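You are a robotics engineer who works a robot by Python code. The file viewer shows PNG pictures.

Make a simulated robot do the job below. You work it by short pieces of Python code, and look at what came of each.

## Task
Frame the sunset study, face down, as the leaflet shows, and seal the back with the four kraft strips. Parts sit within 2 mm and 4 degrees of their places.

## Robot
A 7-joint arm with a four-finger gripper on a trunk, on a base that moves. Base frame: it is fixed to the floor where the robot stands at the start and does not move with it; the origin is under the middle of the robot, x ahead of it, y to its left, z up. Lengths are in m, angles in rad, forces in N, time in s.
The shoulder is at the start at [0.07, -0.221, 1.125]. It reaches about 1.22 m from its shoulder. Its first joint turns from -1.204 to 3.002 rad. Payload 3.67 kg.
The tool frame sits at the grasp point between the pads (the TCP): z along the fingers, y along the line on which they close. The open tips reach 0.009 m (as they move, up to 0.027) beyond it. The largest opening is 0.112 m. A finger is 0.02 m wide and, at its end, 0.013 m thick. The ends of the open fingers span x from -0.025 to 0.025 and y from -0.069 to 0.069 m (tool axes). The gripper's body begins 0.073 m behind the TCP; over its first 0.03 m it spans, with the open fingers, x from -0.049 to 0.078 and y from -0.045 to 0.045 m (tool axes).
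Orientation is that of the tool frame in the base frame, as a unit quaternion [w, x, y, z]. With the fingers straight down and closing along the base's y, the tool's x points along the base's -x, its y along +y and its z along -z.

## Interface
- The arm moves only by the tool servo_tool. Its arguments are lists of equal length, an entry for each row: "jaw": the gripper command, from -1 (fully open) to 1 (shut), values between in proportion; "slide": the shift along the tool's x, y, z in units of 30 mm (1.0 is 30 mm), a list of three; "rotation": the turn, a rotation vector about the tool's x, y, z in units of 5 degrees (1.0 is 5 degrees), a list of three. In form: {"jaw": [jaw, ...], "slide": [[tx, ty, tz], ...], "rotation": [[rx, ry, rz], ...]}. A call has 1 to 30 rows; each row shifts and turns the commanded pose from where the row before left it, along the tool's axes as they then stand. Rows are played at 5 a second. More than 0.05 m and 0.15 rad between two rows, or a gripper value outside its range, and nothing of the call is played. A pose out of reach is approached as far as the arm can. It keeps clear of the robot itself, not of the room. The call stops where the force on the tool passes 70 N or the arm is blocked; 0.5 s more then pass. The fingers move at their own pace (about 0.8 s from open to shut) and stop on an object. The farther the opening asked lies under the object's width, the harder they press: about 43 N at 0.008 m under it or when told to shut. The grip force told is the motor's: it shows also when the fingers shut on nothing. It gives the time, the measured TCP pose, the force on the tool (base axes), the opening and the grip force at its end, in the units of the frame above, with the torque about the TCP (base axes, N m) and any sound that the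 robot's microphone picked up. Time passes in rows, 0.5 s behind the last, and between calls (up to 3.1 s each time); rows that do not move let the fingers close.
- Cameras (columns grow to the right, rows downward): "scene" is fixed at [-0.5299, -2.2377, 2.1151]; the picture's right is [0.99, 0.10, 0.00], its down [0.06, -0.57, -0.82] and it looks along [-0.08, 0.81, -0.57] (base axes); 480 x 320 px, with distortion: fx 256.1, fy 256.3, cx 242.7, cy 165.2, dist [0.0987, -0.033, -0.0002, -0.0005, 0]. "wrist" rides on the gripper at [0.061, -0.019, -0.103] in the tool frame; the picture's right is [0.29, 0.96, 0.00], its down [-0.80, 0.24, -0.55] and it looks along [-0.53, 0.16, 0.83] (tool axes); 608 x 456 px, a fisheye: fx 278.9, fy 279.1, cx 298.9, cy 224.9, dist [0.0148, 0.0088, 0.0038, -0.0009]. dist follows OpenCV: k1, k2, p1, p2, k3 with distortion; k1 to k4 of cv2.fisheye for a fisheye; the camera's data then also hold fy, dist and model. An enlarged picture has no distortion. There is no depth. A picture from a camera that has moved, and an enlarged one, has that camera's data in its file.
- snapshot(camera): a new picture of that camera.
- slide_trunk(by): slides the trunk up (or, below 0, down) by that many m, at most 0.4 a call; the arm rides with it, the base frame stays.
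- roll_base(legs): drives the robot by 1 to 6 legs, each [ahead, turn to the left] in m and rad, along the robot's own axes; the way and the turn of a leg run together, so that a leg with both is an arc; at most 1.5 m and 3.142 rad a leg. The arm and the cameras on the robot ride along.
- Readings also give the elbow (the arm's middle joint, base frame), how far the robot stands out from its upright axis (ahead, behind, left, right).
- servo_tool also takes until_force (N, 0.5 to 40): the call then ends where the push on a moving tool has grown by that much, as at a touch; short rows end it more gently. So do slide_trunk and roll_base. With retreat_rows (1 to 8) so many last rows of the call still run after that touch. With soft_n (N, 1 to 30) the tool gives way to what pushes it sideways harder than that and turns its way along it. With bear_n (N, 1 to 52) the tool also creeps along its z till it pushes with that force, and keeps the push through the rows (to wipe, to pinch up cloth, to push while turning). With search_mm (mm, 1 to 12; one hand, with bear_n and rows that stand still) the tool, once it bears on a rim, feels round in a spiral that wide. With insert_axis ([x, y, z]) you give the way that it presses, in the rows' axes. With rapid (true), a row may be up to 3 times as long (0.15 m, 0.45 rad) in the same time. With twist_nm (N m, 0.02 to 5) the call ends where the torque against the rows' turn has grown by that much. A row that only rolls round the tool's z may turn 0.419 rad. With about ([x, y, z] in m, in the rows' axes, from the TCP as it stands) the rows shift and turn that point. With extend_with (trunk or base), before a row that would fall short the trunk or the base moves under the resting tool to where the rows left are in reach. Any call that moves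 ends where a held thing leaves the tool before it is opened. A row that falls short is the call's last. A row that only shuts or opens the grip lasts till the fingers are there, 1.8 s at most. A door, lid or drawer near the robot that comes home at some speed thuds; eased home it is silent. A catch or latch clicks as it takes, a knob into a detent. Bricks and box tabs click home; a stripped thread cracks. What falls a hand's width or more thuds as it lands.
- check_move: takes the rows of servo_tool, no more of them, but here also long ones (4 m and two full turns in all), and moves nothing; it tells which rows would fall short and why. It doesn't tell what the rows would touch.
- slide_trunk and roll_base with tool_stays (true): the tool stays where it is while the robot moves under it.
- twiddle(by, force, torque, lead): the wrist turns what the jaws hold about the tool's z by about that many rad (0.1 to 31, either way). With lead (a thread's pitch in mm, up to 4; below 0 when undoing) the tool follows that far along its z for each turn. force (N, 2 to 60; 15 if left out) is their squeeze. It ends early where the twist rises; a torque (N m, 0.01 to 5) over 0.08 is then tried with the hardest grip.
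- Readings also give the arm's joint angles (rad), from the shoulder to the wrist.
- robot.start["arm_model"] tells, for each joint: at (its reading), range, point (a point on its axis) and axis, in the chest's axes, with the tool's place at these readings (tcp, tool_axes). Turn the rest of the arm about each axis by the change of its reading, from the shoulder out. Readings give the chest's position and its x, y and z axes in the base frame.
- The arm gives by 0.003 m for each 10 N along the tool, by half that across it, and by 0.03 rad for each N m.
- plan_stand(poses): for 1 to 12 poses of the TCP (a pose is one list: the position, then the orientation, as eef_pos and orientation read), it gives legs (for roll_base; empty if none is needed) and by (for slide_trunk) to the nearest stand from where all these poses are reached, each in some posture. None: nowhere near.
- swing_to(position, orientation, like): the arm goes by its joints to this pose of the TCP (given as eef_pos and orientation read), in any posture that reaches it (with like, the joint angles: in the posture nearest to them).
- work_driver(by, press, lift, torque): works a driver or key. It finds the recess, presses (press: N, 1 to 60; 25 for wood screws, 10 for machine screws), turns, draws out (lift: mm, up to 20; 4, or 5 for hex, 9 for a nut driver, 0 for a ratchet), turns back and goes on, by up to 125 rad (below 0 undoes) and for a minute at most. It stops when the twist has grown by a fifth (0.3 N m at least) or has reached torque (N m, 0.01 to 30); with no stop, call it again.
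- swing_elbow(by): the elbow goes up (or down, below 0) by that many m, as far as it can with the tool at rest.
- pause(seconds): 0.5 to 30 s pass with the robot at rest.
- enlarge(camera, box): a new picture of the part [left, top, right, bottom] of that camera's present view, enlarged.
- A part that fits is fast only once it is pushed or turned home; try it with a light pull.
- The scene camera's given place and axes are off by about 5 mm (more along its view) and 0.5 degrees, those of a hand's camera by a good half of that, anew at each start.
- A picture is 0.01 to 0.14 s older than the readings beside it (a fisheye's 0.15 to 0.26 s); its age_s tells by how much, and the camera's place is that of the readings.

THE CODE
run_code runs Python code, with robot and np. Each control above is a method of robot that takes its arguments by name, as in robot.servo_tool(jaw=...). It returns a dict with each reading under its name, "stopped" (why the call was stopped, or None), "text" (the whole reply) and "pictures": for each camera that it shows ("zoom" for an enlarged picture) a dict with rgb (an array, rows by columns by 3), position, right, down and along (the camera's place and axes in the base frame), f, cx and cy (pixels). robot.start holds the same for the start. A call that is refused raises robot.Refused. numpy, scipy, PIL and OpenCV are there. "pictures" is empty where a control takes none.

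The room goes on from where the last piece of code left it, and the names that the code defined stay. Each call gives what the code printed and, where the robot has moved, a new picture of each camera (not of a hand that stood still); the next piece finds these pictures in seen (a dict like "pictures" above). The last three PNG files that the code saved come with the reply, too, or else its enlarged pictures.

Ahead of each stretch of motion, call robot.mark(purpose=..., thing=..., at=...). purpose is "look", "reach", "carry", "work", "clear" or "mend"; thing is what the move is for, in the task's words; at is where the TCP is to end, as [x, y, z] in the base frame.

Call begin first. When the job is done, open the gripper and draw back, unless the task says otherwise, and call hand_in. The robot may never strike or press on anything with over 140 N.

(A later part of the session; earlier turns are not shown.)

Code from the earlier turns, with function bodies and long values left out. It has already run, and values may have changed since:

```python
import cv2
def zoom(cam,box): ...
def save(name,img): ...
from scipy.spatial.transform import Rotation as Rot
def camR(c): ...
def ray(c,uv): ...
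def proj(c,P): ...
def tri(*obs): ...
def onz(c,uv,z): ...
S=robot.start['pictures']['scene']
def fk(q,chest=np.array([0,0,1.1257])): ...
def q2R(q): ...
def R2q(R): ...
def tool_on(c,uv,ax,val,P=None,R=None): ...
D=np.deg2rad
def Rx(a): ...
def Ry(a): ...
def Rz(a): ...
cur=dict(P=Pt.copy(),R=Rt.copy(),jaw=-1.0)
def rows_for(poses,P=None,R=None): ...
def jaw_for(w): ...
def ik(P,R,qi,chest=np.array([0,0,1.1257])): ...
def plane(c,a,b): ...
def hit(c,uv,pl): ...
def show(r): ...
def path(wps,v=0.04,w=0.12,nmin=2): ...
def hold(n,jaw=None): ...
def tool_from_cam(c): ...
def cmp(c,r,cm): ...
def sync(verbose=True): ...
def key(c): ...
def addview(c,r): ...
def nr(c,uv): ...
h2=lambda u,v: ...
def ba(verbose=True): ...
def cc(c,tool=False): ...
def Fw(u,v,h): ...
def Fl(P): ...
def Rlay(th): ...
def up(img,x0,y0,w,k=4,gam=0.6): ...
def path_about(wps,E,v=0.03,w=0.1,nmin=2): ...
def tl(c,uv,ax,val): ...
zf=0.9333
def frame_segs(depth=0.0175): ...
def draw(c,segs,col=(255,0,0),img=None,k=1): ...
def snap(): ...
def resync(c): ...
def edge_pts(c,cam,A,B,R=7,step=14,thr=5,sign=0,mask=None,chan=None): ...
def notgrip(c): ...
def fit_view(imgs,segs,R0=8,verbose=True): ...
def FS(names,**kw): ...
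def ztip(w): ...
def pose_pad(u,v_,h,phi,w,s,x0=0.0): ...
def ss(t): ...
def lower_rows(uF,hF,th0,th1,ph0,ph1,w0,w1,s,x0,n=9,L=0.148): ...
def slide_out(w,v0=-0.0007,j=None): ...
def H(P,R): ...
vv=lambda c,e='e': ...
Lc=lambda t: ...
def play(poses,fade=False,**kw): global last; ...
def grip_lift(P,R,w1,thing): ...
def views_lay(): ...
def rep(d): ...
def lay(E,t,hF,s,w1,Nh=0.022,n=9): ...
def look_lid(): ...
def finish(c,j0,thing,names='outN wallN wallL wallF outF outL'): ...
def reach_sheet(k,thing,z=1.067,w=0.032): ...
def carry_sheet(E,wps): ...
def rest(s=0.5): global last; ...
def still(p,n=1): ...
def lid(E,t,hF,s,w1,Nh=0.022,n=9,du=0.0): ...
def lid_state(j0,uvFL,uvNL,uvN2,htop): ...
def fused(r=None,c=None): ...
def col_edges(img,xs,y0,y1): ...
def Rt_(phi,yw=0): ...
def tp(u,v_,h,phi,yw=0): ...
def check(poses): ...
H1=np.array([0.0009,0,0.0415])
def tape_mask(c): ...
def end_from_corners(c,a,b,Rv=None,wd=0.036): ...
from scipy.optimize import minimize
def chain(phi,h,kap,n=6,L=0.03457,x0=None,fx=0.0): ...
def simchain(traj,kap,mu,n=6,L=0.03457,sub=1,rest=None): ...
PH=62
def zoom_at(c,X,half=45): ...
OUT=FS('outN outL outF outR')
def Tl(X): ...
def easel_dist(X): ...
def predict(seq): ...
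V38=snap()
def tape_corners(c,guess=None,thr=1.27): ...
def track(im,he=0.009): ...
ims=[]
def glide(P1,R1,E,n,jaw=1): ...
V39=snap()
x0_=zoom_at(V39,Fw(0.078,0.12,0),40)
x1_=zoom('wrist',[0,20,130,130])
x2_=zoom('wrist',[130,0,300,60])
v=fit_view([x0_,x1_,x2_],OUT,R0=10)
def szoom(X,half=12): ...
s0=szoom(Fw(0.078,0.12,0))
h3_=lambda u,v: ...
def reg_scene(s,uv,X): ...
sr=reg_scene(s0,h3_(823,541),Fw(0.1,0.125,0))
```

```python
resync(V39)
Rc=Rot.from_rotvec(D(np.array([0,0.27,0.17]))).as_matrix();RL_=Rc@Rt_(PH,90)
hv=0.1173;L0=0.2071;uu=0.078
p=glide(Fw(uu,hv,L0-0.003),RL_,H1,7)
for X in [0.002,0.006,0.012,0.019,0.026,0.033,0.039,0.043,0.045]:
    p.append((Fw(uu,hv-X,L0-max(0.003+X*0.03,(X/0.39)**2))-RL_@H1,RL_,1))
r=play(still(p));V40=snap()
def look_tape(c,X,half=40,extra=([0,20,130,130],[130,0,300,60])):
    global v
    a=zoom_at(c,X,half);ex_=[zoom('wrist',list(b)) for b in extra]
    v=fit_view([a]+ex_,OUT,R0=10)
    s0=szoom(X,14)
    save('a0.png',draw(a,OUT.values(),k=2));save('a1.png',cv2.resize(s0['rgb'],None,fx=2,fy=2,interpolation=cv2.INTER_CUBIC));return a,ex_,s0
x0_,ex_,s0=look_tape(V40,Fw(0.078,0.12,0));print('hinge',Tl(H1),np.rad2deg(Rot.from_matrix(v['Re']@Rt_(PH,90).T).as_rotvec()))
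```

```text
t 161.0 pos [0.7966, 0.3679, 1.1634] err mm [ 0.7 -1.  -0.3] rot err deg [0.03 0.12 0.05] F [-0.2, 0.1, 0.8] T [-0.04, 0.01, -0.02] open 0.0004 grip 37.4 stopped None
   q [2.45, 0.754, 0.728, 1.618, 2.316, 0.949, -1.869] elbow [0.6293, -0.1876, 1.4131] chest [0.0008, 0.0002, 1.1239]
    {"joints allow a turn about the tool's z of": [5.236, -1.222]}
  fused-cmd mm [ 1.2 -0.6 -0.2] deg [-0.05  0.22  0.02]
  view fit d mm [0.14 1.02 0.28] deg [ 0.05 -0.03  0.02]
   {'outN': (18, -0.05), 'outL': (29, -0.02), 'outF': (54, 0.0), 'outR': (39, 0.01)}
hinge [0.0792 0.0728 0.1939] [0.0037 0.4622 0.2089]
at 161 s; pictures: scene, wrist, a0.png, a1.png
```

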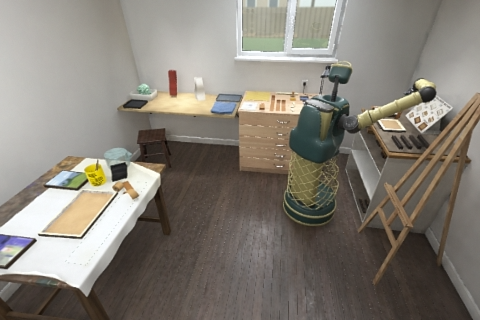

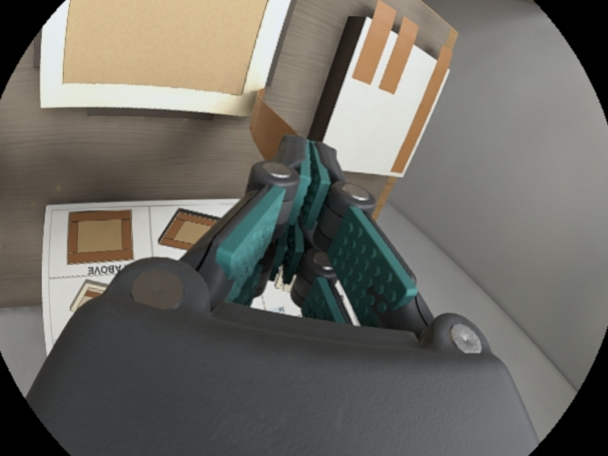

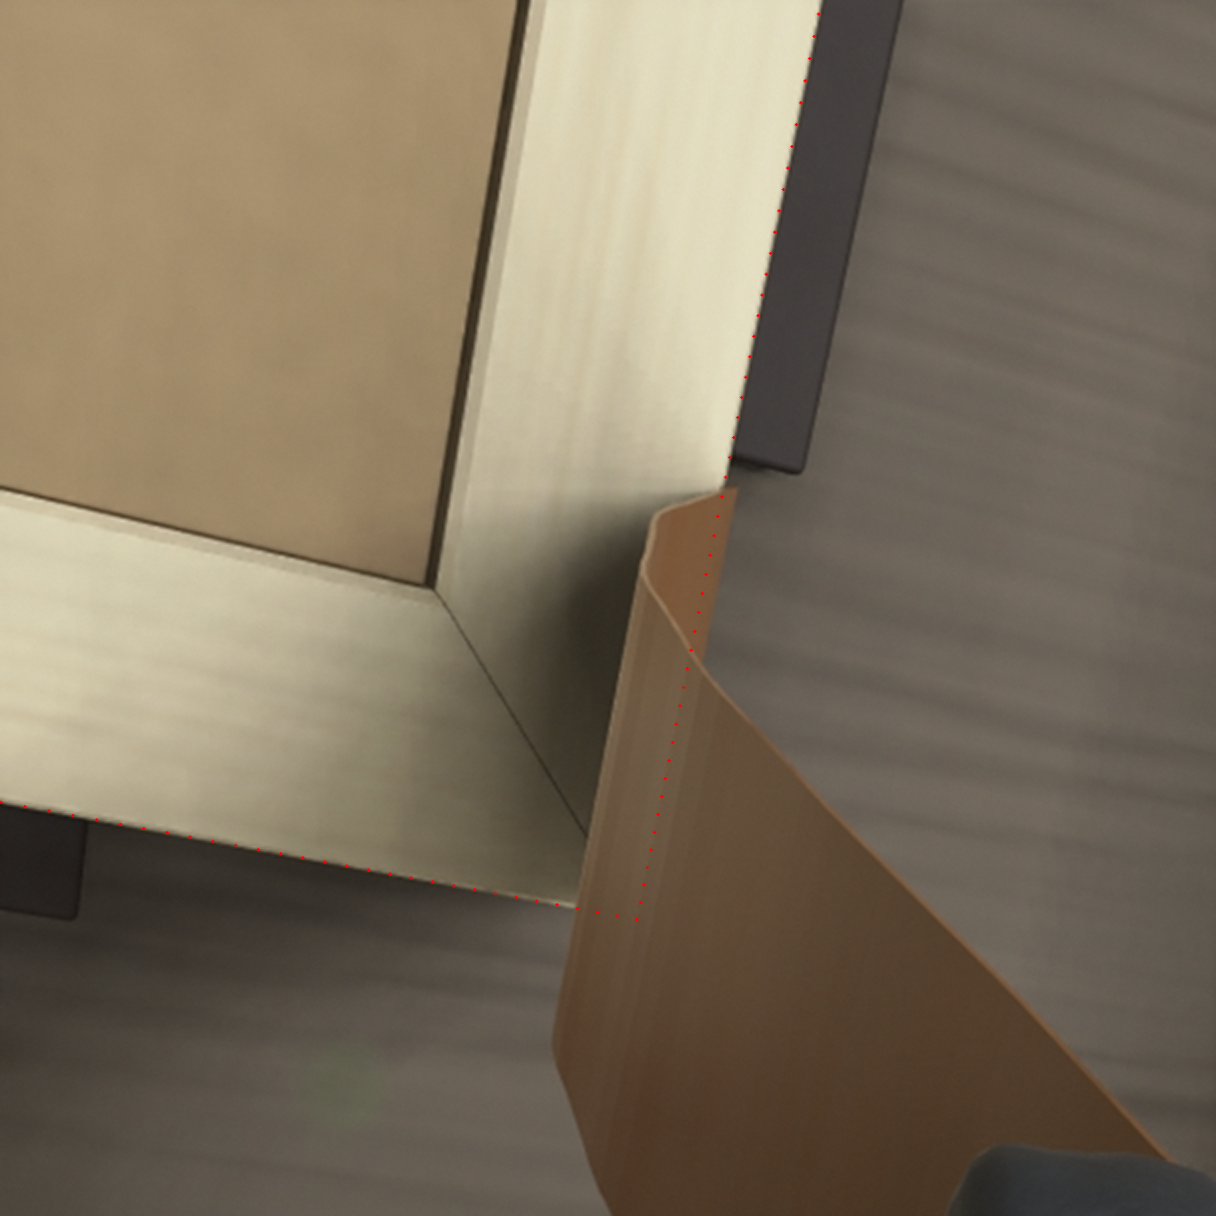

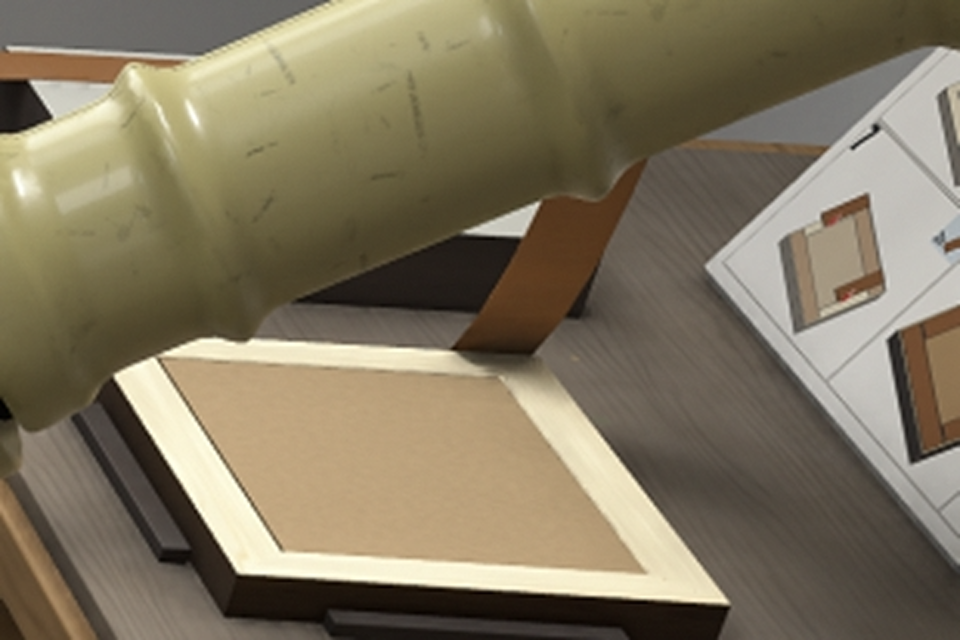

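```python
def fit_chain(c,uvs,u_edge,start,L=0.03457):
    cam=cc(c);X=Fw(u_edge,start[1],start[2]);out=[]
    for uv in uvs:
        o_,d=ray(cam,h2(*uv));b=(X-o_)@d;t=b+np.sqrt(max(0,L*L-((X-o_)@(X-o_)-b*b)));X=o_+t*d;out.append(Fl(X))
    return np.array(out)
ch=fit_chain(x0_,[(1005,985),(815,790),(700,665),(644,570),(655,516),(738,488)],0.0612,Tl(H1));print((ch*1e3).round(1))
print(np.rad2deg(np.arctan2(-np.diff(ch[:,2]),np.diff(ch[:,1]))).round(1))
print('end on top plane',Fl(onz(cc(x0_),h2(738,488),zf)))
for kap in (1.2,1.5,2):
    a,x,z=chain(62,0.1939+0.0015,kap);print(kap,np.rad2deg(a).round(1),((x+0.0728)*1e3).round(1),(z*1e3-1.5).round(1))
    print((proj(cc(x0_),np.array([Fw(0.0612-0.001*i/6,0.0728+x[i],z[i]-0.0015) for i in range(7)]))*2).round(0).tolist())
```

```text
[[ 60.6  77.  159.6]
 [ 60.   80.6 125.2]
 [ 60.4  86.6  91.1]
 [ 60.5  95.2  57.6]
 [ 60.9 108.4  25.7]
 [ 60.6 127.6  -3. ]]
[84.1 79.9 75.6 67.6 56.1]
end on top plane [0.0603 0.1263 0.    ]
1.2 [84.7 88.4 87.7 82.3 68.2 47.6] [ 72.8  76.   76.9  78.3  83.   95.8 119.2] [193.9 159.5 124.9  90.4  56.1  24.   -1.5]
[[1245.0, 1242.0], [984.0, 989.0], [754.0, 792.0], [580.0, 639.0], [484.0, 528.0], [509.0, 468.0], [661.0, 464.0]]
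1.5 [83.8 87.7 86.7 80.8 66.9 48.9] [ 72.8  76.6  77.9  79.9  85.5  99.  121.7] [193.9 159.5 125.   90.5  56.4  24.5  -1.5]
[[1245.0, 1242.0], [994.0, 991.0], [770.0, 796.0], [603.0, 645.0], [516.0, 536.0], [547.0, 479.0], [686.0, 471.0]]
2 [82.3 86.5 85.2 78.8 65.7 50.7] [ 72.8  77.4  79.5  82.4  89.2 103.4 125.2] [193.9 159.6 125.1  90.7  56.8  25.3  -1.5]
[[1245.0, 1242.0], [1010.0, 995.0], [795.0, 802.0], [639.0, 654.0], [565.0, 549.0], [599.0, 493.0], [721.0, 480.0]]
at 161 s; pictures: none, as the robot has not moved
```

```python
KAP=1.55
def chainN(phi,h,fx,kap=KAP,n=6,L=0.03457):
    a,x,z=chain(phi,h,kap,n,L,fx=fx);al=a[-1]
    N=0.5-(kap*(a[-1]-a[-2])+fx*np.sin(al))/np.cos(al)
    return x[-1],np.rad2deg(al),N
for h in (0.2,0.197,0.194,0.188,0.18,0.17):
    print(h,[(fx,)+tuple(np.round([1e3*q[0],q[1],fx/q[2]],2).tolist()) for fx in (-0.1,0,0.1,0.2,0.35,0.5,0.7) for q in [chainN(62,h,fx)]])
```

```text
0.2 [(-0.1, 36.16, 56.95, -0.07), (0, 40.04, 58.21, 0.0), (0.1, 43.0, 59.47, 0.1), (0.2, 45.28, 60.69, 0.27), (0.35, 47.8, 62.37, 1.02), (0.5, 51.26, 62.5, -3059281.25), (0.7, 66.7, 53.77, -4623750.35)]
0.197 [(-0.1, 42.48, 50.78, -0.07), (0, 46.37, 52.03, 0.0), (0.1, 49.49, 53.31, 0.1), (0.2, 52.0, 54.55, 0.24), (0.35, 54.91, 56.29, 0.67), (0.5, 57.06, 57.86, 2.62), (0.7, 66.7, 53.77, 5941546.6)]
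0.194 [(-0.1, 47.77, 45.41, -0.07), (0, 51.69, 46.68, 0.0), (0.1, 54.92, 47.96, 0.09), (0.2, 57.6, 49.22, 0.22), (0.35, 60.8, 51.02, 0.55), (0.5, 63.24, 52.67, 1.4), (0.7, 66.7, 53.77, -6998639.69)]
0.188 [(-0.1, 56.44, 36.14, -0.07), (0, 60.41, 37.44, 0.0), (0.1, 63.8, 38.76, 0.09), (0.2, 66.71, 40.07, 0.2), (0.35, 70.33, 41.95, 0.44), (0.5, 73.23, 43.71, 0.87), (0.7, 76.22, 45.84, 2.58)]
0.18 [(-0.1, 65.48, 25.62, -0.07), (0, 69.52, 26.99, 0.0), (0.1, 73.08, 28.36, 0.08), (0.2, 76.21, 29.73, 0.18), (0.35, 80.23, 31.72, 0.38), (0.5, 83.56, 33.6, 0.66), (0.7, 87.13, 35.92, 1.33)]
0.17 [(-0.1, 74.23, 14.21, -0.07), (0, 78.36, 15.67, 0.0), (0.1, 82.08, 17.13, 0.08), (0.2, 85.42, 18.58, 0.17), (0.35, 89.82, 20.7, 0.33), (0.5, 93.56, 22.73, 0.54), (0.7, 97.7, 25.25, 0.94)]
at 161 s; pictures: none, as the robot has not moved
```

```python
resync(V40)
def hp(u_,v_,h,R): return (Fw(u_,v_,h)-R@H1,R,1)
p=glide(Fw(0.0782,0.0603,0.1943),RL_,H1,5)+[hp(0.0782,0.0603,h,RL_) for h in (0.193,0.190,0.188)]
r=play(still(p));V41=snap()
x0_,ex_,s0=look_tape(V41,Fw(0.078,0.12,0));print('hinge',Tl(H1),np.rad2deg(Rot.from_matrix(v['Re']@Rt_(PH,90).T).as_rotvec()))
```

```text
t 162.9 pos [0.7958, 0.356, 1.1579] err mm [ 0.3 -1.  -0. ] rot err deg [ 0.24 -0.11 -0.01] F [0.6, 0.0, -0.2] T [-0.02, 0.0, 0.0] open 0.0004 grip 37.1 stopped None
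   q [2.464, 0.778, 0.717, 1.649, 2.292, 0.939, -1.861] elbow [0.6305, -0.1992, 1.4094] chest [0.0008, 0.0002, 1.1239]
    {"joints allow a turn about the tool's z of": [5.236, -1.222]}
  fused-cmd mm [ 0.1 -0.6  1. ] deg [ 0.14 -0.17 -0.02]
  view fit d mm [0.88 0.16 0.11] deg [ 0.   -0.08  0.06]
   {'outN': (15, -0.19), 'outL': (34, 0.0), 'outF': (41, -0.01), 'outR': (25, 0.0)}
hinge [0.0794 0.06   0.1891] [0.146  0.0275 0.2131]
at 163 s; pictures: scene, wrist, a0.png, a1.png
```

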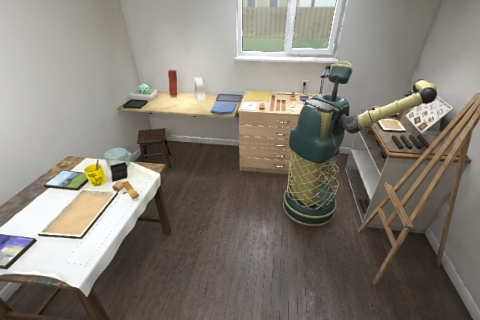

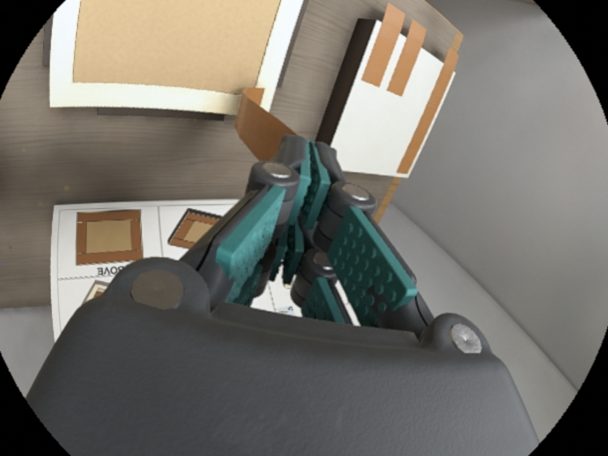

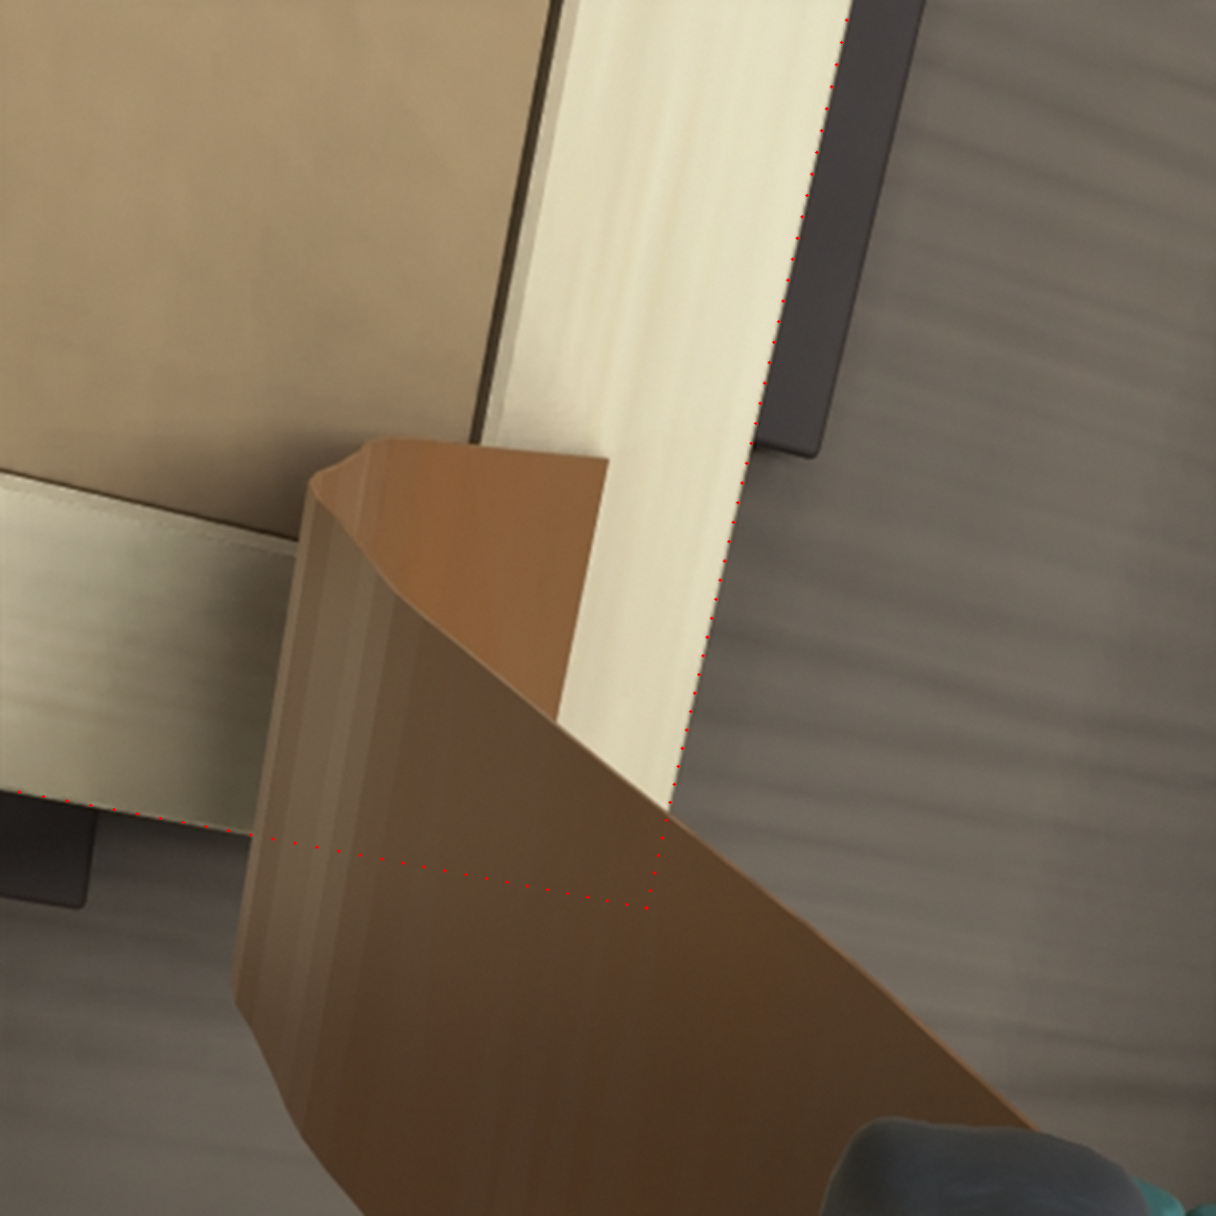

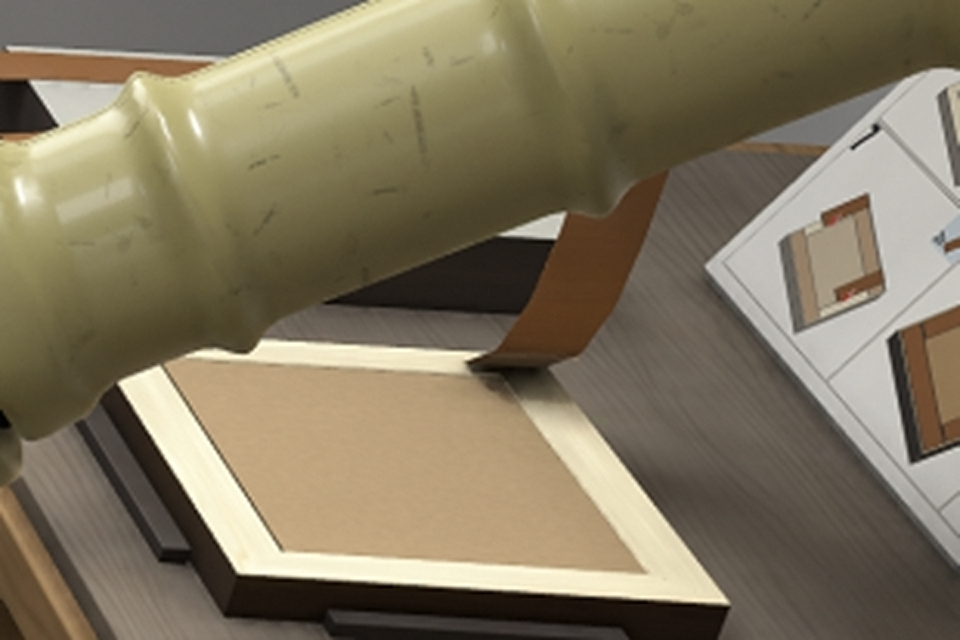

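```python
print(Fl(onz(cc(x0_),h2(609,459),zf+0.0004)),Fl(onz(cc(x0_),h2(557,720),zf+0.0004)))
last=robot.pause(seconds=1.5);xb=zoom_at(V41,Fw(0.078,0.12,0),40)
save('a0.png',np.hstack([x0_['rgb'],xb['rgb']]));print(x0_['cx'],xb['cx'],x0_['cy'],xb['cy'])
def chainX(phi,h,X,a0,kap=KAP,n=6,L=0.03457):
    def pts(a): return np.r_[0,np.cumsum(np.cos(a))],h/L-np.r_[0,np.cumsum(np.sin(a))]
    def E(a):
        x,z=pts(a);return 0.5*kap*np.sum(np.diff(np.r_[D(phi),a])**2)+np.sum((z[1:]+z[:-1])/2)
    s=minimize(E,a0,constraints=[dict(type='ineq',fun=lambda a:pts(a)[1][1:-1]),dict(type='eq',fun=lambda a:[pts(a)[1][-1],pts(a)[0][-1]-X/L])],method='SLSQP',options=dict(maxiter=400,ftol=1e-13))
    a=s.x;d=np.diff(np.r_[D(phi),a]);g=kap*(d-np.r_[d[1:],0])-np.cos(a)*(np.arange(n,0,-1)-0.5)
    sol=np.linalg.lstsq(np.c_[np.cos(a),np.sin(a)],-g,rcond=None)[0];return a,sol
for h in (0.204,0.198,0.189):
    a=chain(62,h,KAP)[0];X0=chainN(62,h,0)[0];row=[]
    for X in np.arange(X0,X0-0.06,-0.008):
        a,(N,Hh)=chainX(62,h,X,a);row.append((round(X*1e3),round(float(np.rad2deg(a[-1]))),round(float(Hh/N),2)))
    print(h,row)
a,_=chainX(62,0.1891,0.052,chain(62,0.189,KAP)[0]);x=np.r_[0,np.cumsum(np.cos(a))]*0.03457;z=0.1891-np.r_[0,np.cumsum(np.sin(a))]*0.03457
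print((proj(cc(x0_),np.array([Fw(0.0614,0.060+x[i],z[i]) for i in range(7)]))*2).round(0).tolist())
```

```text
[0.0622 0.1115 0.0004] [0.0847 0.1117 0.0004]
523.2 522.8 1116.3 1120.3
0.204 [(29, 69, 0.0), (21, 67, -0.09), (13, 67, -0.11), (5, 68, -0.11), (-3, 71, -0.08), (-11, 112, 0.07), (-19, 111, -0.02), (-27, 109, -1.68)]
0.198 [(44, 54, 0.0), (36, 52, -0.12), (28, 51, -0.16), (20, 51, -0.18), (12, 51, -0.19), (4, 53, -0.18), (-4, 55, -0.16), (-12, 59, -0.14)]
0.189 [(59, 39, -0.0), (51, 36, -0.12), (43, 35, -0.19), (35, 34, -0.23), (27, 34, -0.26), (19, 34, -0.27), (11, 35, -0.27), (3, 37, -0.26)]
[[1132.0, 1219.0], [858.0, 957.0], [606.0, 751.0], [415.0, 589.0], [324.0, 476.0], [397.0, 429.0], [613.0, 449.0]]
at 164 s; pictures: scene, wrist, a0.png
```

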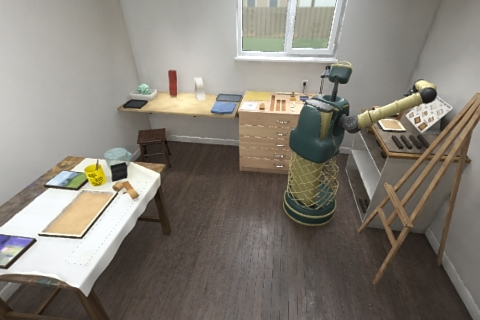

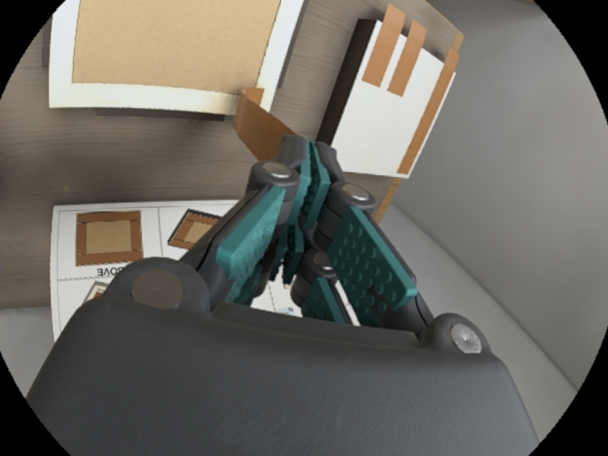

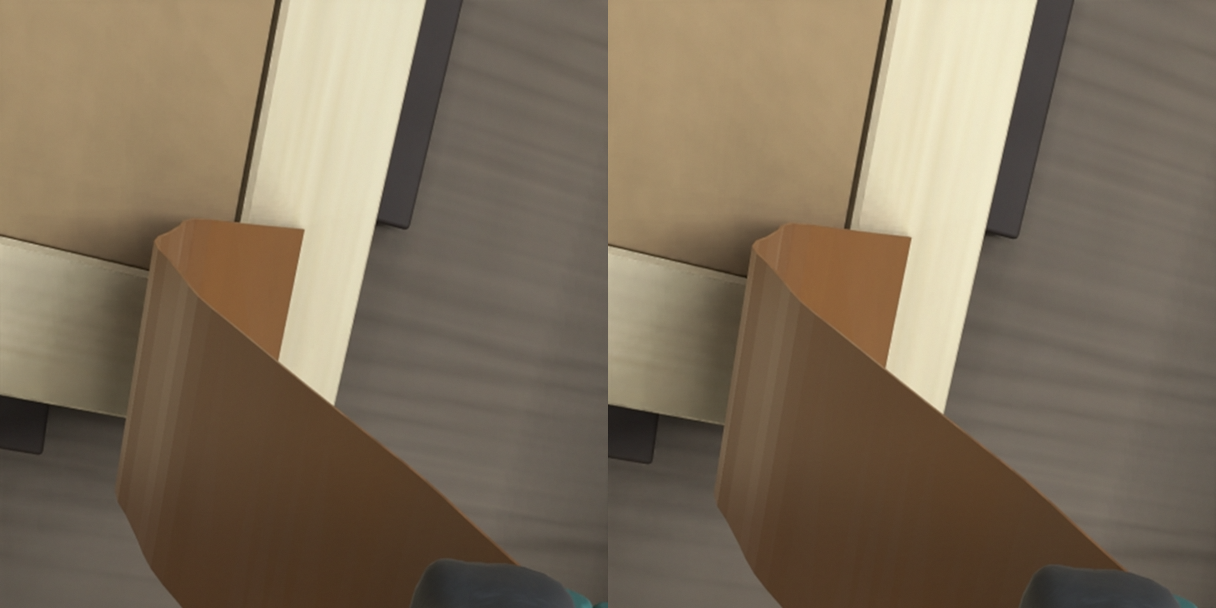

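```python
resync(V41)
robot.mark(purpose='mend',thing='long kraft strip',at=[float(x) for x in hp(0.078,0.1215,0.209,Rt_(97,90))[0]])
def RT(phi,yw=90,psi=0.33): return Rt_(phi,yw)@Ry(psi)
print(np.rad2deg(Rot.from_matrix(RT(62)@Rt_(62,90).T).as_rotvec()))
p=[];n=14
for i in range(1,n+1):
    t=i/n;s=t-np.sin(2*np.pi*t)/(2*np.pi)
    X=0.0515*(1-s)+0.001*s;d=0.002+0.0163*(1-s)**1.4
    p.append(hp(0.0794-0.0014*s,0.1115-X,0.2074-d,RT(62+35*s)))
for d in np.arange(0.0016,-0.0026,-0.0004): p.append(hp(0.078,0.1115+0.001*min(1,(0.001-d)/0.001),0.2074-d,RT(97)))
print(len(p))
r=play(p)
r=play(glide(Fw(0.078,0.1218,0.2102),RT(97),H1,12))
ims=[]
for s in (6,0.6):
    last=robot.pause(seconds=s);V42=snap();ims.append(zoom_at(V42,Fw(0.078,0.12,0),40))
x0_,ex_,s0=look_tape(V42,Fw(0.078,0.12,0),extra=([140,20,270,130],[240,0,400,60]));print('hinge',Tl(H1),np.rad2deg(Rot.from_matrix(v['Re']@RT(97).T).as_rotvec()))
save('a2.png',np.hstack([i['rgb'] for i in ims]))
```

```text
[0.0138 0.291  0.1549]
25
t 169.7 pos [0.7965, 0.4333, 1.1827] err mm [-2.5 -0.3 -1.6] rot err deg [ 0.11 -0.04 -0.01] F [-0.7, 0.5, -0.1] T [-0.03, 0.0, 0.01] open 0.0004 grip 37.1 stopped None
   q [2.314, 0.342, 0.689, 1.159, 2.398, 1.552, -1.925] elbow [0.5882, 0.0319, 1.4403] chest [0.0006, 0.0005, 1.1236]
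    {"joints allow a turn about the tool's z of": [5.061, -1.222]}
t 172.2 pos [0.7985, 0.4426, 1.184] err mm [-0.9 -0.3 -0.7] rot err deg [-0.   -0.04 -0.01] F [-0.1, 0.4, -0.3] T [0.0, 0.0, 0.03] open 0.0004 grip 37.4 stopped None
   q [2.302, 0.328, 0.696, 1.133, 2.4, 1.56, -1.927] elbow [0.5876, 0.0371, 1.4369] chest [0.0007, 0.0004, 1.1236]
    {"joints allow a turn about the tool's z of": [5.061, -1.222]}
  fused-cmd mm [-1.8 -0.2 -0.6] deg [ 0.05 -0.01  0.01]
  fused-cmd mm [-1.8 -0.2 -0.6] deg [ 0.05 -0.01  0.01]
  view fit d mm [ 0.17 -0.02 -0.61] deg [ 0.04 -0.03  0.07]
   {'outN': (13, 0.01), 'outL': (29, 0.02), 'outF': (44, -0.01), 'outR': (27, 0.14)}
hinge [0.0764 0.1215 0.209 ] [ 0.0892 -0.0374  0.083 ]
at 179 s; pictures: scene, wrist, a0.png, a1.png, a2.png
```

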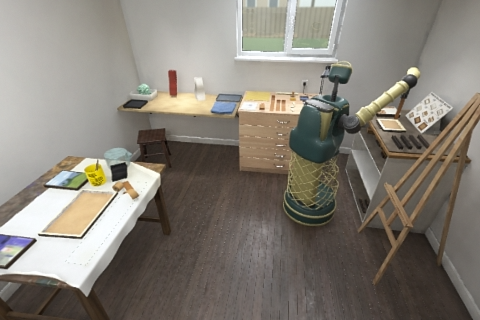

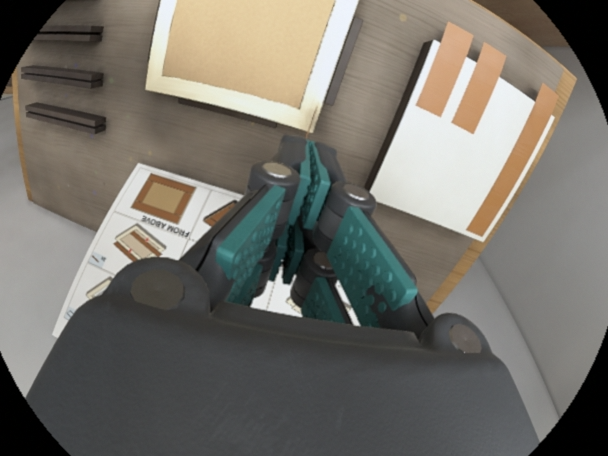

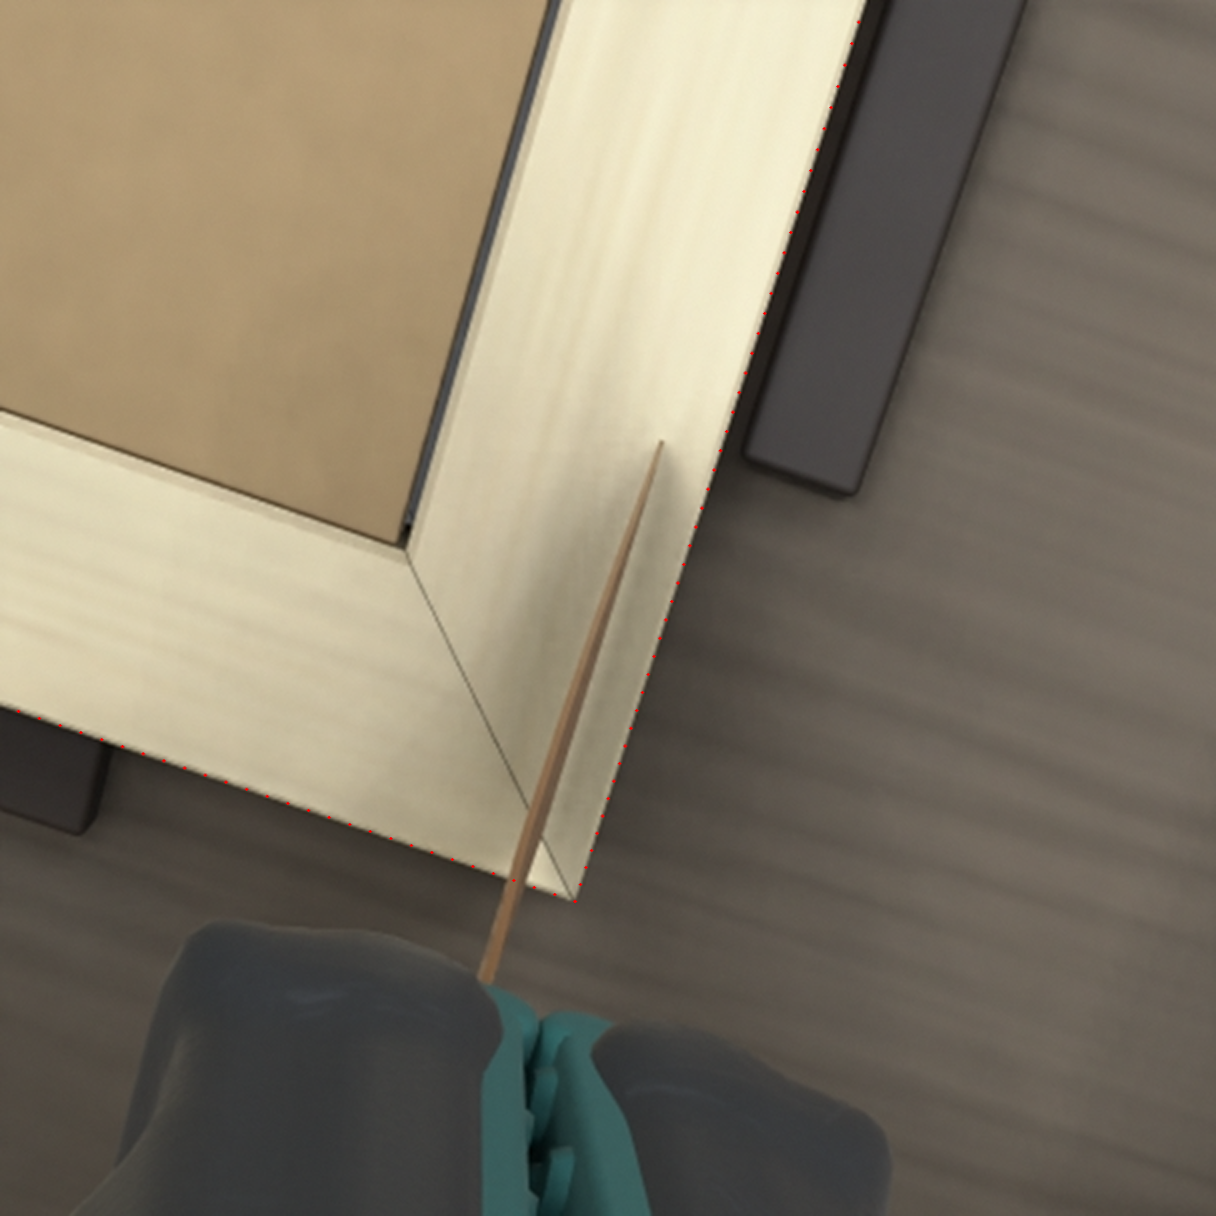

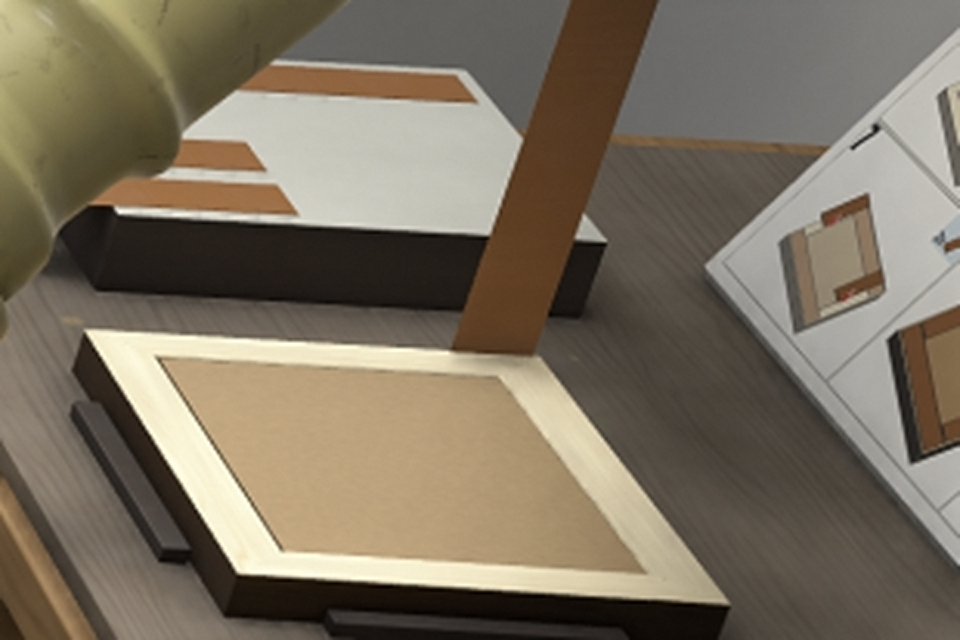

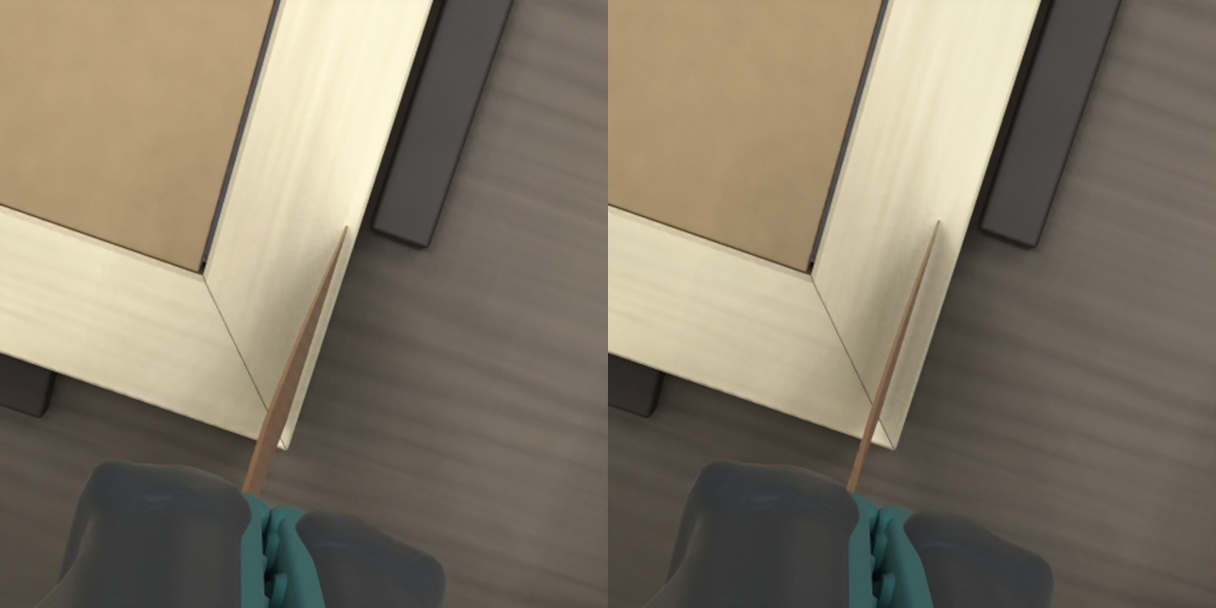

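```python
print([Fl(onz(cc(c),uv,zf+0.0015)) for c,uv in [(ims[0],(346,226)),(ims[1],(938.5-608,221))]])
resync(V42)
last=robot.pause(seconds=11)
hv=0.1218
p=[hp(0.0764+0.0011*min(1,i/4),hv,0.209-0.0005*i,RT(97)) for i in range(1,7)]
for X,d in [(0.0003,0.0021),(0.001,0.0028),(0.003,0.0036),(0.006,0.0046),(0.011,0.0058),(0.017,0.0072),(0.023,0.0087),(0.028,0.010),(0.031,0.011)]:
    p.append(hp(0.0775,hv-X,0.2074-d,RT(97-X*200)))
r=play(still(p));V43=snap()
x0_,ex_,s0=look_tape(V43,Fw(0.078,0.12,0),extra=([140,20,270,130],[240,0,400,60]));print('hinge',Tl(H1),np.rad2deg(Rot.from_matrix(v['Re']@cur['R'].T).as_rotvec()))
```

```text
[array([0.0585, 0.1225, 0.0015]), array([0.0588, 0.1197, 0.0015])]
t 193.2 pos [0.7952, 0.4069, 1.1726] err mm [-2.  -0.6  1.4] rot err deg [-0.24  0.12  0.2 ] F [0.0, 0.8, 0.1] T [-0.01, 0.03, -0.01] open 0.0004 grip 37.1 stopped None
   q [2.363, 0.436, 0.688, 1.297, 2.386, 1.424, -1.899] elbow [0.599, -0.024, 1.4477] chest [0.0005, 0.0005, 1.1239]
    {"joints allow a turn about the tool's z of": [5.061, -1.222]}
  fused-cmd mm [-1.7 -0.3  1.6] deg [-0.27  0.12  0.09]
  view fit d mm [ 0.3   0.39 -0.8 ] deg [ 0.08 -0.02  0.02]
   {'outN': (12, 0.12), 'outL': (28, -0.12), 'outF': (49, -0.02), 'outR': (28, 0.15)}
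hinge [0.076  0.0906 0.1972] [-0.1862  0.0959  0.109 ]
at 193 s; pictures: scene, wrist, a0.png, a1.png
```

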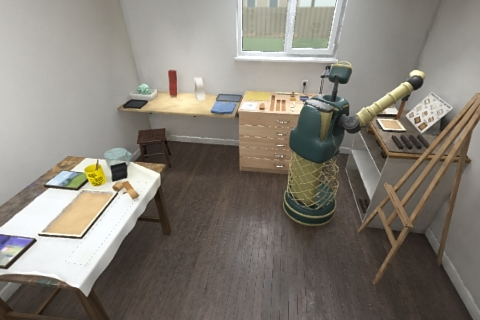

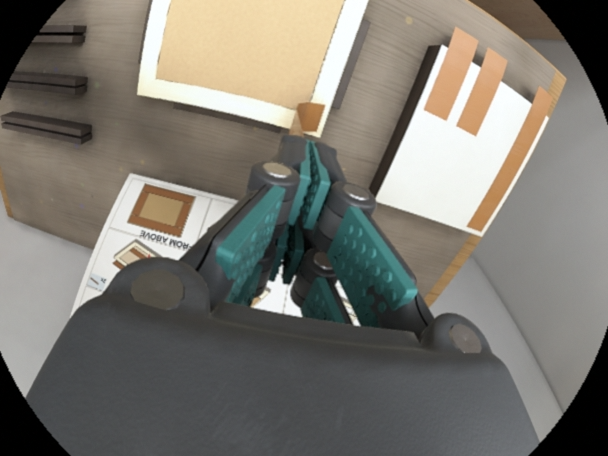

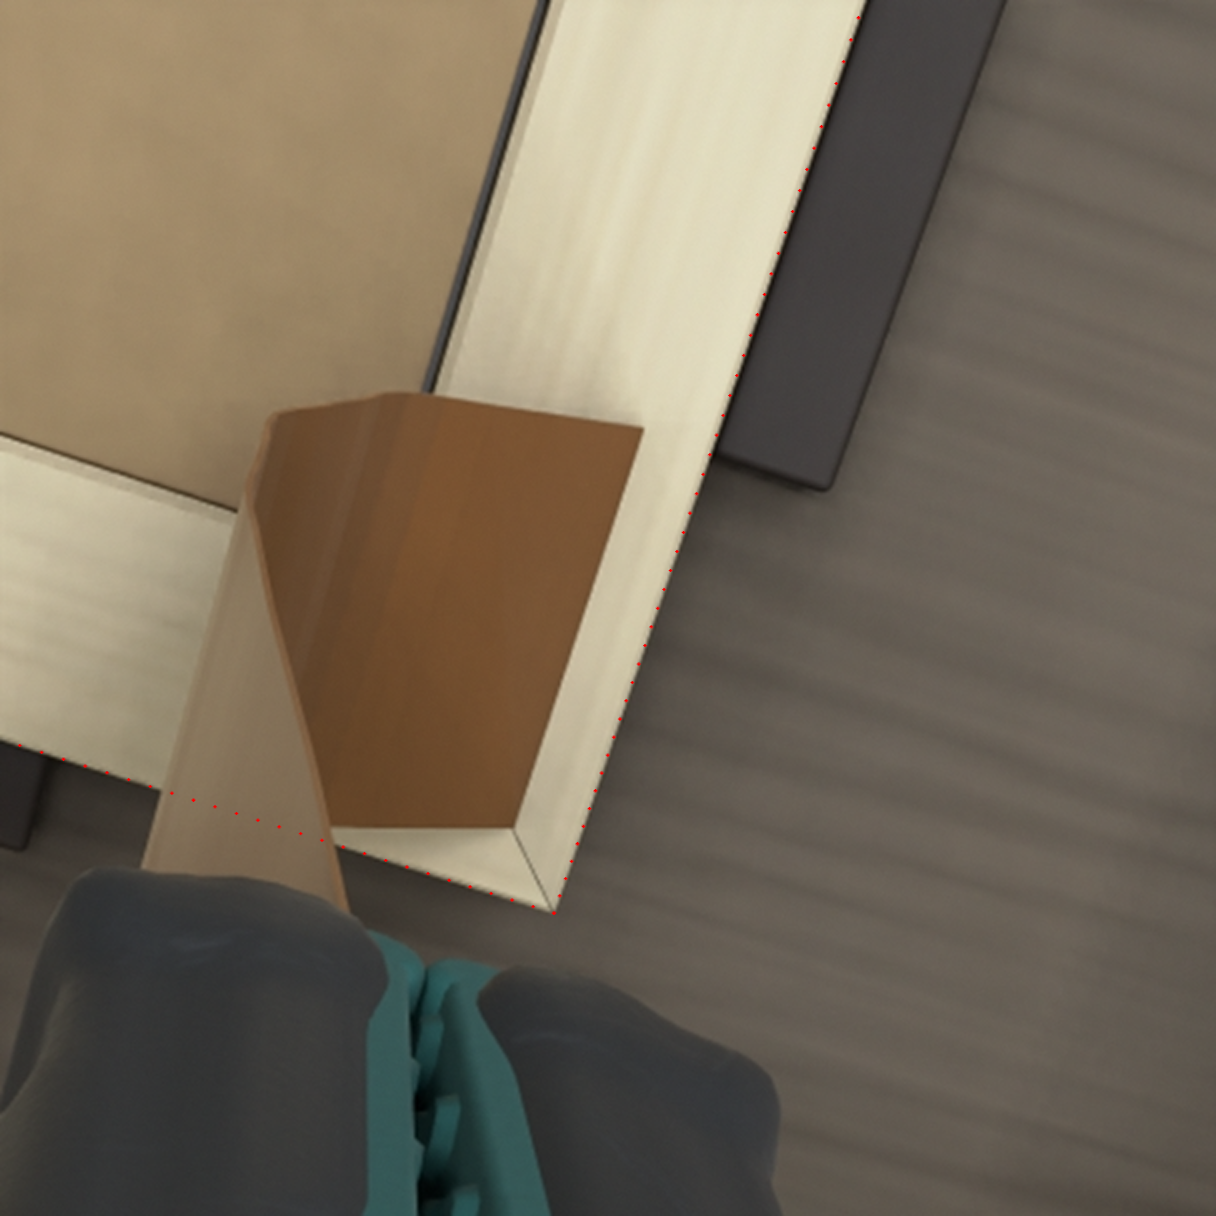

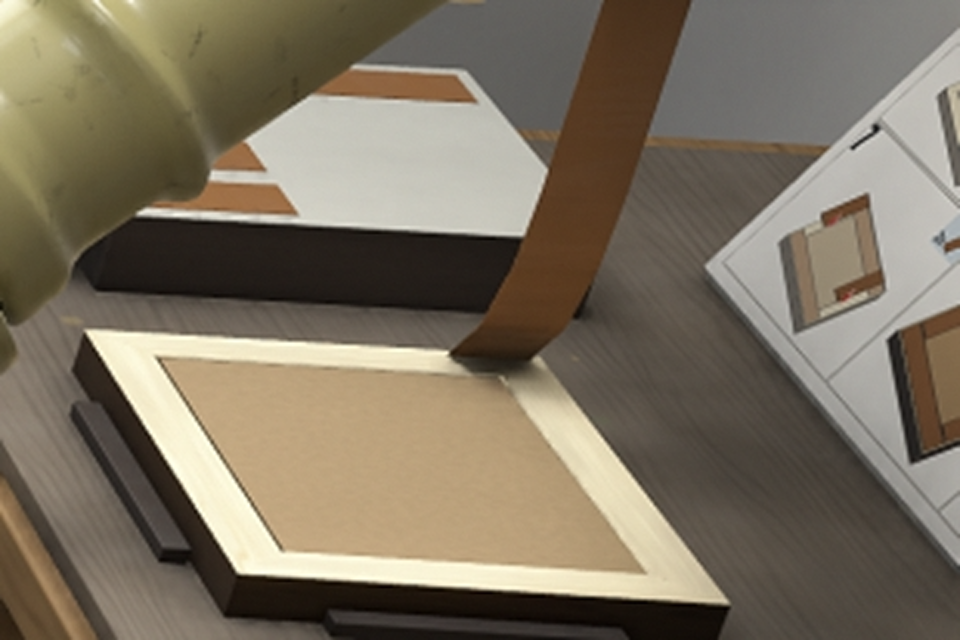

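```python
def corners(c,*uvs,h=0.0004):
    X=np.array([Fl(onz(cc(c),h2(*uv),zf+h))[:2]*1e3 for uv in uvs]);print(X.round(2).tolist(),'mid',X.mean(0).round(2));return X
corners(x0_,(644.5,427.5),(513.5,827.5))
for ph,hh in [(85,[0.197,0.19,0.18,0.17]),(75,[0.17,0.16,0.15,0.14]),(62,[0.14,0.12,0.1,0.08,0.06,0.04,0.02,0.01])]:
    for h in hh:
        print(ph,h,[(fx,round(q[1][-1]*1e3,1),np.rad2deg(q[0][-1]).round(0).item()) for fx in (-0.15,0,0.15,0.4) for q in [chain(ph,h,KAP,fx=fx)]])
```

```text
[[57.52, 118.64], [93.5, 118.72]] mid [ 75.51 118.68]
85 0.197 [(-0.15, np.float64(35.8), 50.0), (0, np.float64(42.6), 52.0), (0.15, np.float64(47.5), 53.0), (0.4, np.float64(53.1), 56.0)]
85 0.19 [(-0.15, np.float64(47.2), 38.0), (0, np.float64(53.8), 40.0), (0.15, np.float64(59.0), 42.0), (0.4, np.float64(65.4), 45.0)]
85 0.18 [(-0.15, np.float64(58.9), 25.0), (0, np.float64(65.5), 27.0), (0.15, np.float64(71.0), 29.0), (0.4, np.float64(78.1), 32.0)]
85 0.17 [(-0.15, np.float64(67.6), 13.0), (0, np.float64(74.2), 15.0), (0.15, np.float64(79.9), 17.0), (0.4, np.float64(87.7), 21.0)]
75 0.17 [(-0.15, np.float64(69.5), 13.0), (0, np.float64(76.1), 15.0), (0.15, np.float64(81.6), 18.0), (0.4, np.float64(89.2), 21.0)]
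75 0.16 [(-0.15, np.float64(76.3), 3.0), (0, np.float64(82.9), 5.0), (0.15, np.float64(88.7), 8.0), (0.4, np.float64(96.8), 11.0)]
75 0.15 [(-0.15, np.float64(87.6), 0.0), (0, np.float64(92.0), 0.0), (0.15, np.float64(95.7), 0.0), (0.4, np.float64(102.8), 2.0)]
75 0.14 [(-0.15, np.float64(99.0), -0.0), (0, np.float64(103.5), 0.0), (0.15, np.float64(107.4), 0.0), (0.4, np.float64(112.5), -0.0)]
62 0.14 [(-0.15, np.float64(101.7), -0.0), (0, np.float64(106.0), 0.0), (0.15, np.float64(109.6), -0.0), (0.4, np.float64(114.5), 0.0)]
62 0.12 [(-0.15, np.float64(120.1), -0.0), (0, np.float64(123.4), -0.0), (0.15, np.float64(127.2), 0.0), (0.4, np.float64(132.5), -0.0)]
62 0.1 [(-0.15, np.float64(142.8), 0.0), (0, np.float64(145.3), 0.0), (0.15, np.float64(147.4), 0.0), (0.4, np.float64(150.3), 0.0)]
62 0.08 [(-0.15, np.float64(160.6), 0.0), (0, np.float64(161.6), 0.0), (0.15, np.float64(162.4), 0.0), (0.4, np.float64(165.2), 0.0)]
62 0.06 [(-0.15, np.float64(178.0), 0.0), (0, np.float64(178.9), 0.0), (0.15, np.float64(179.7), 0.0), (0.4, np.float64(180.9), 0.0)]
62 0.04 [(-0.15, np.float64(191.7), 0.0), (0, np.float64(191.9), 0.0), (0.15, np.float64(192.1), 0.0), (0.4, np.float64(192.4), 0.0)]
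62 0.02 [(-0.15, np.float64(201.3), 0.0), (0, np.float64(201.5), 0.0), (0.15, np.float64(201.7), -0.0), (0.4, np.float64(202.0), 0.0)]
62 0.01 [(-0.15, np.float64(205.9), -0.0), (0, np.float64(205.9), 0.0), (0.15, np.float64(205.9), -0.0), (0.4, np.float64(205.9), -0.0)]
at 193 s; pictures: none, as the robot has not moved
```

```python
resync(V43)
R_=RT(90)
p=glide(Fw(0.076,0.0915,0.189),R_,H1,4)
cur_=dict(cur);p+=[hp(0.076+d,0.0915,0.189,R_) for d in (0.0007,0.0015,0.0023,0.003)]
r=play(still(p));V44=snap()
EXV=([140,20,270,130],[240,0,400,60])
x0_,ex_,s0=look_tape(V44,Fw(0.078,0.12,0),extra=EXV);print('hinge',Tl(H1),np.rad2deg(Rot.from_matrix(v['Re']@cur['R'].T).as_rotvec()))
```

```text
t 195.1 pos [0.7983, 0.406, 1.1637] err mm [-0.4 -1.5 -0.1] rot err deg [-0.13 -0.1  -0.26] F [0.9, -0.2, -1.1] T [0.01, -0.03, 0.01] open 0.0004 grip 36.6 stopped None
   q [2.361, 0.449, 0.686, 1.314, 2.375, 1.396, -1.888] elbow [0.6022, -0.0291, 1.4444] chest [0.0008, 0.0003, 1.1239]
    {"joints allow a turn about the tool's z of": [5.061, -1.222]}
  fused-cmd mm [ 0.  -0.9  0.1] deg [-0.19 -0.13 -0.27]
  view fit d mm [-0.18  0.01 -0.68] deg [ 0.01 -0.    0.05]
   {'outN': (5, 0.03), 'outL': (30, -0.02), 'outF': (44, 0.0), 'outR': (27, 0.11)}
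hinge [0.079  0.0905 0.1884] [-0.174  -0.1299 -0.2206]
at 195 s; pictures: scene, wrist, a0.png, a1.png
```

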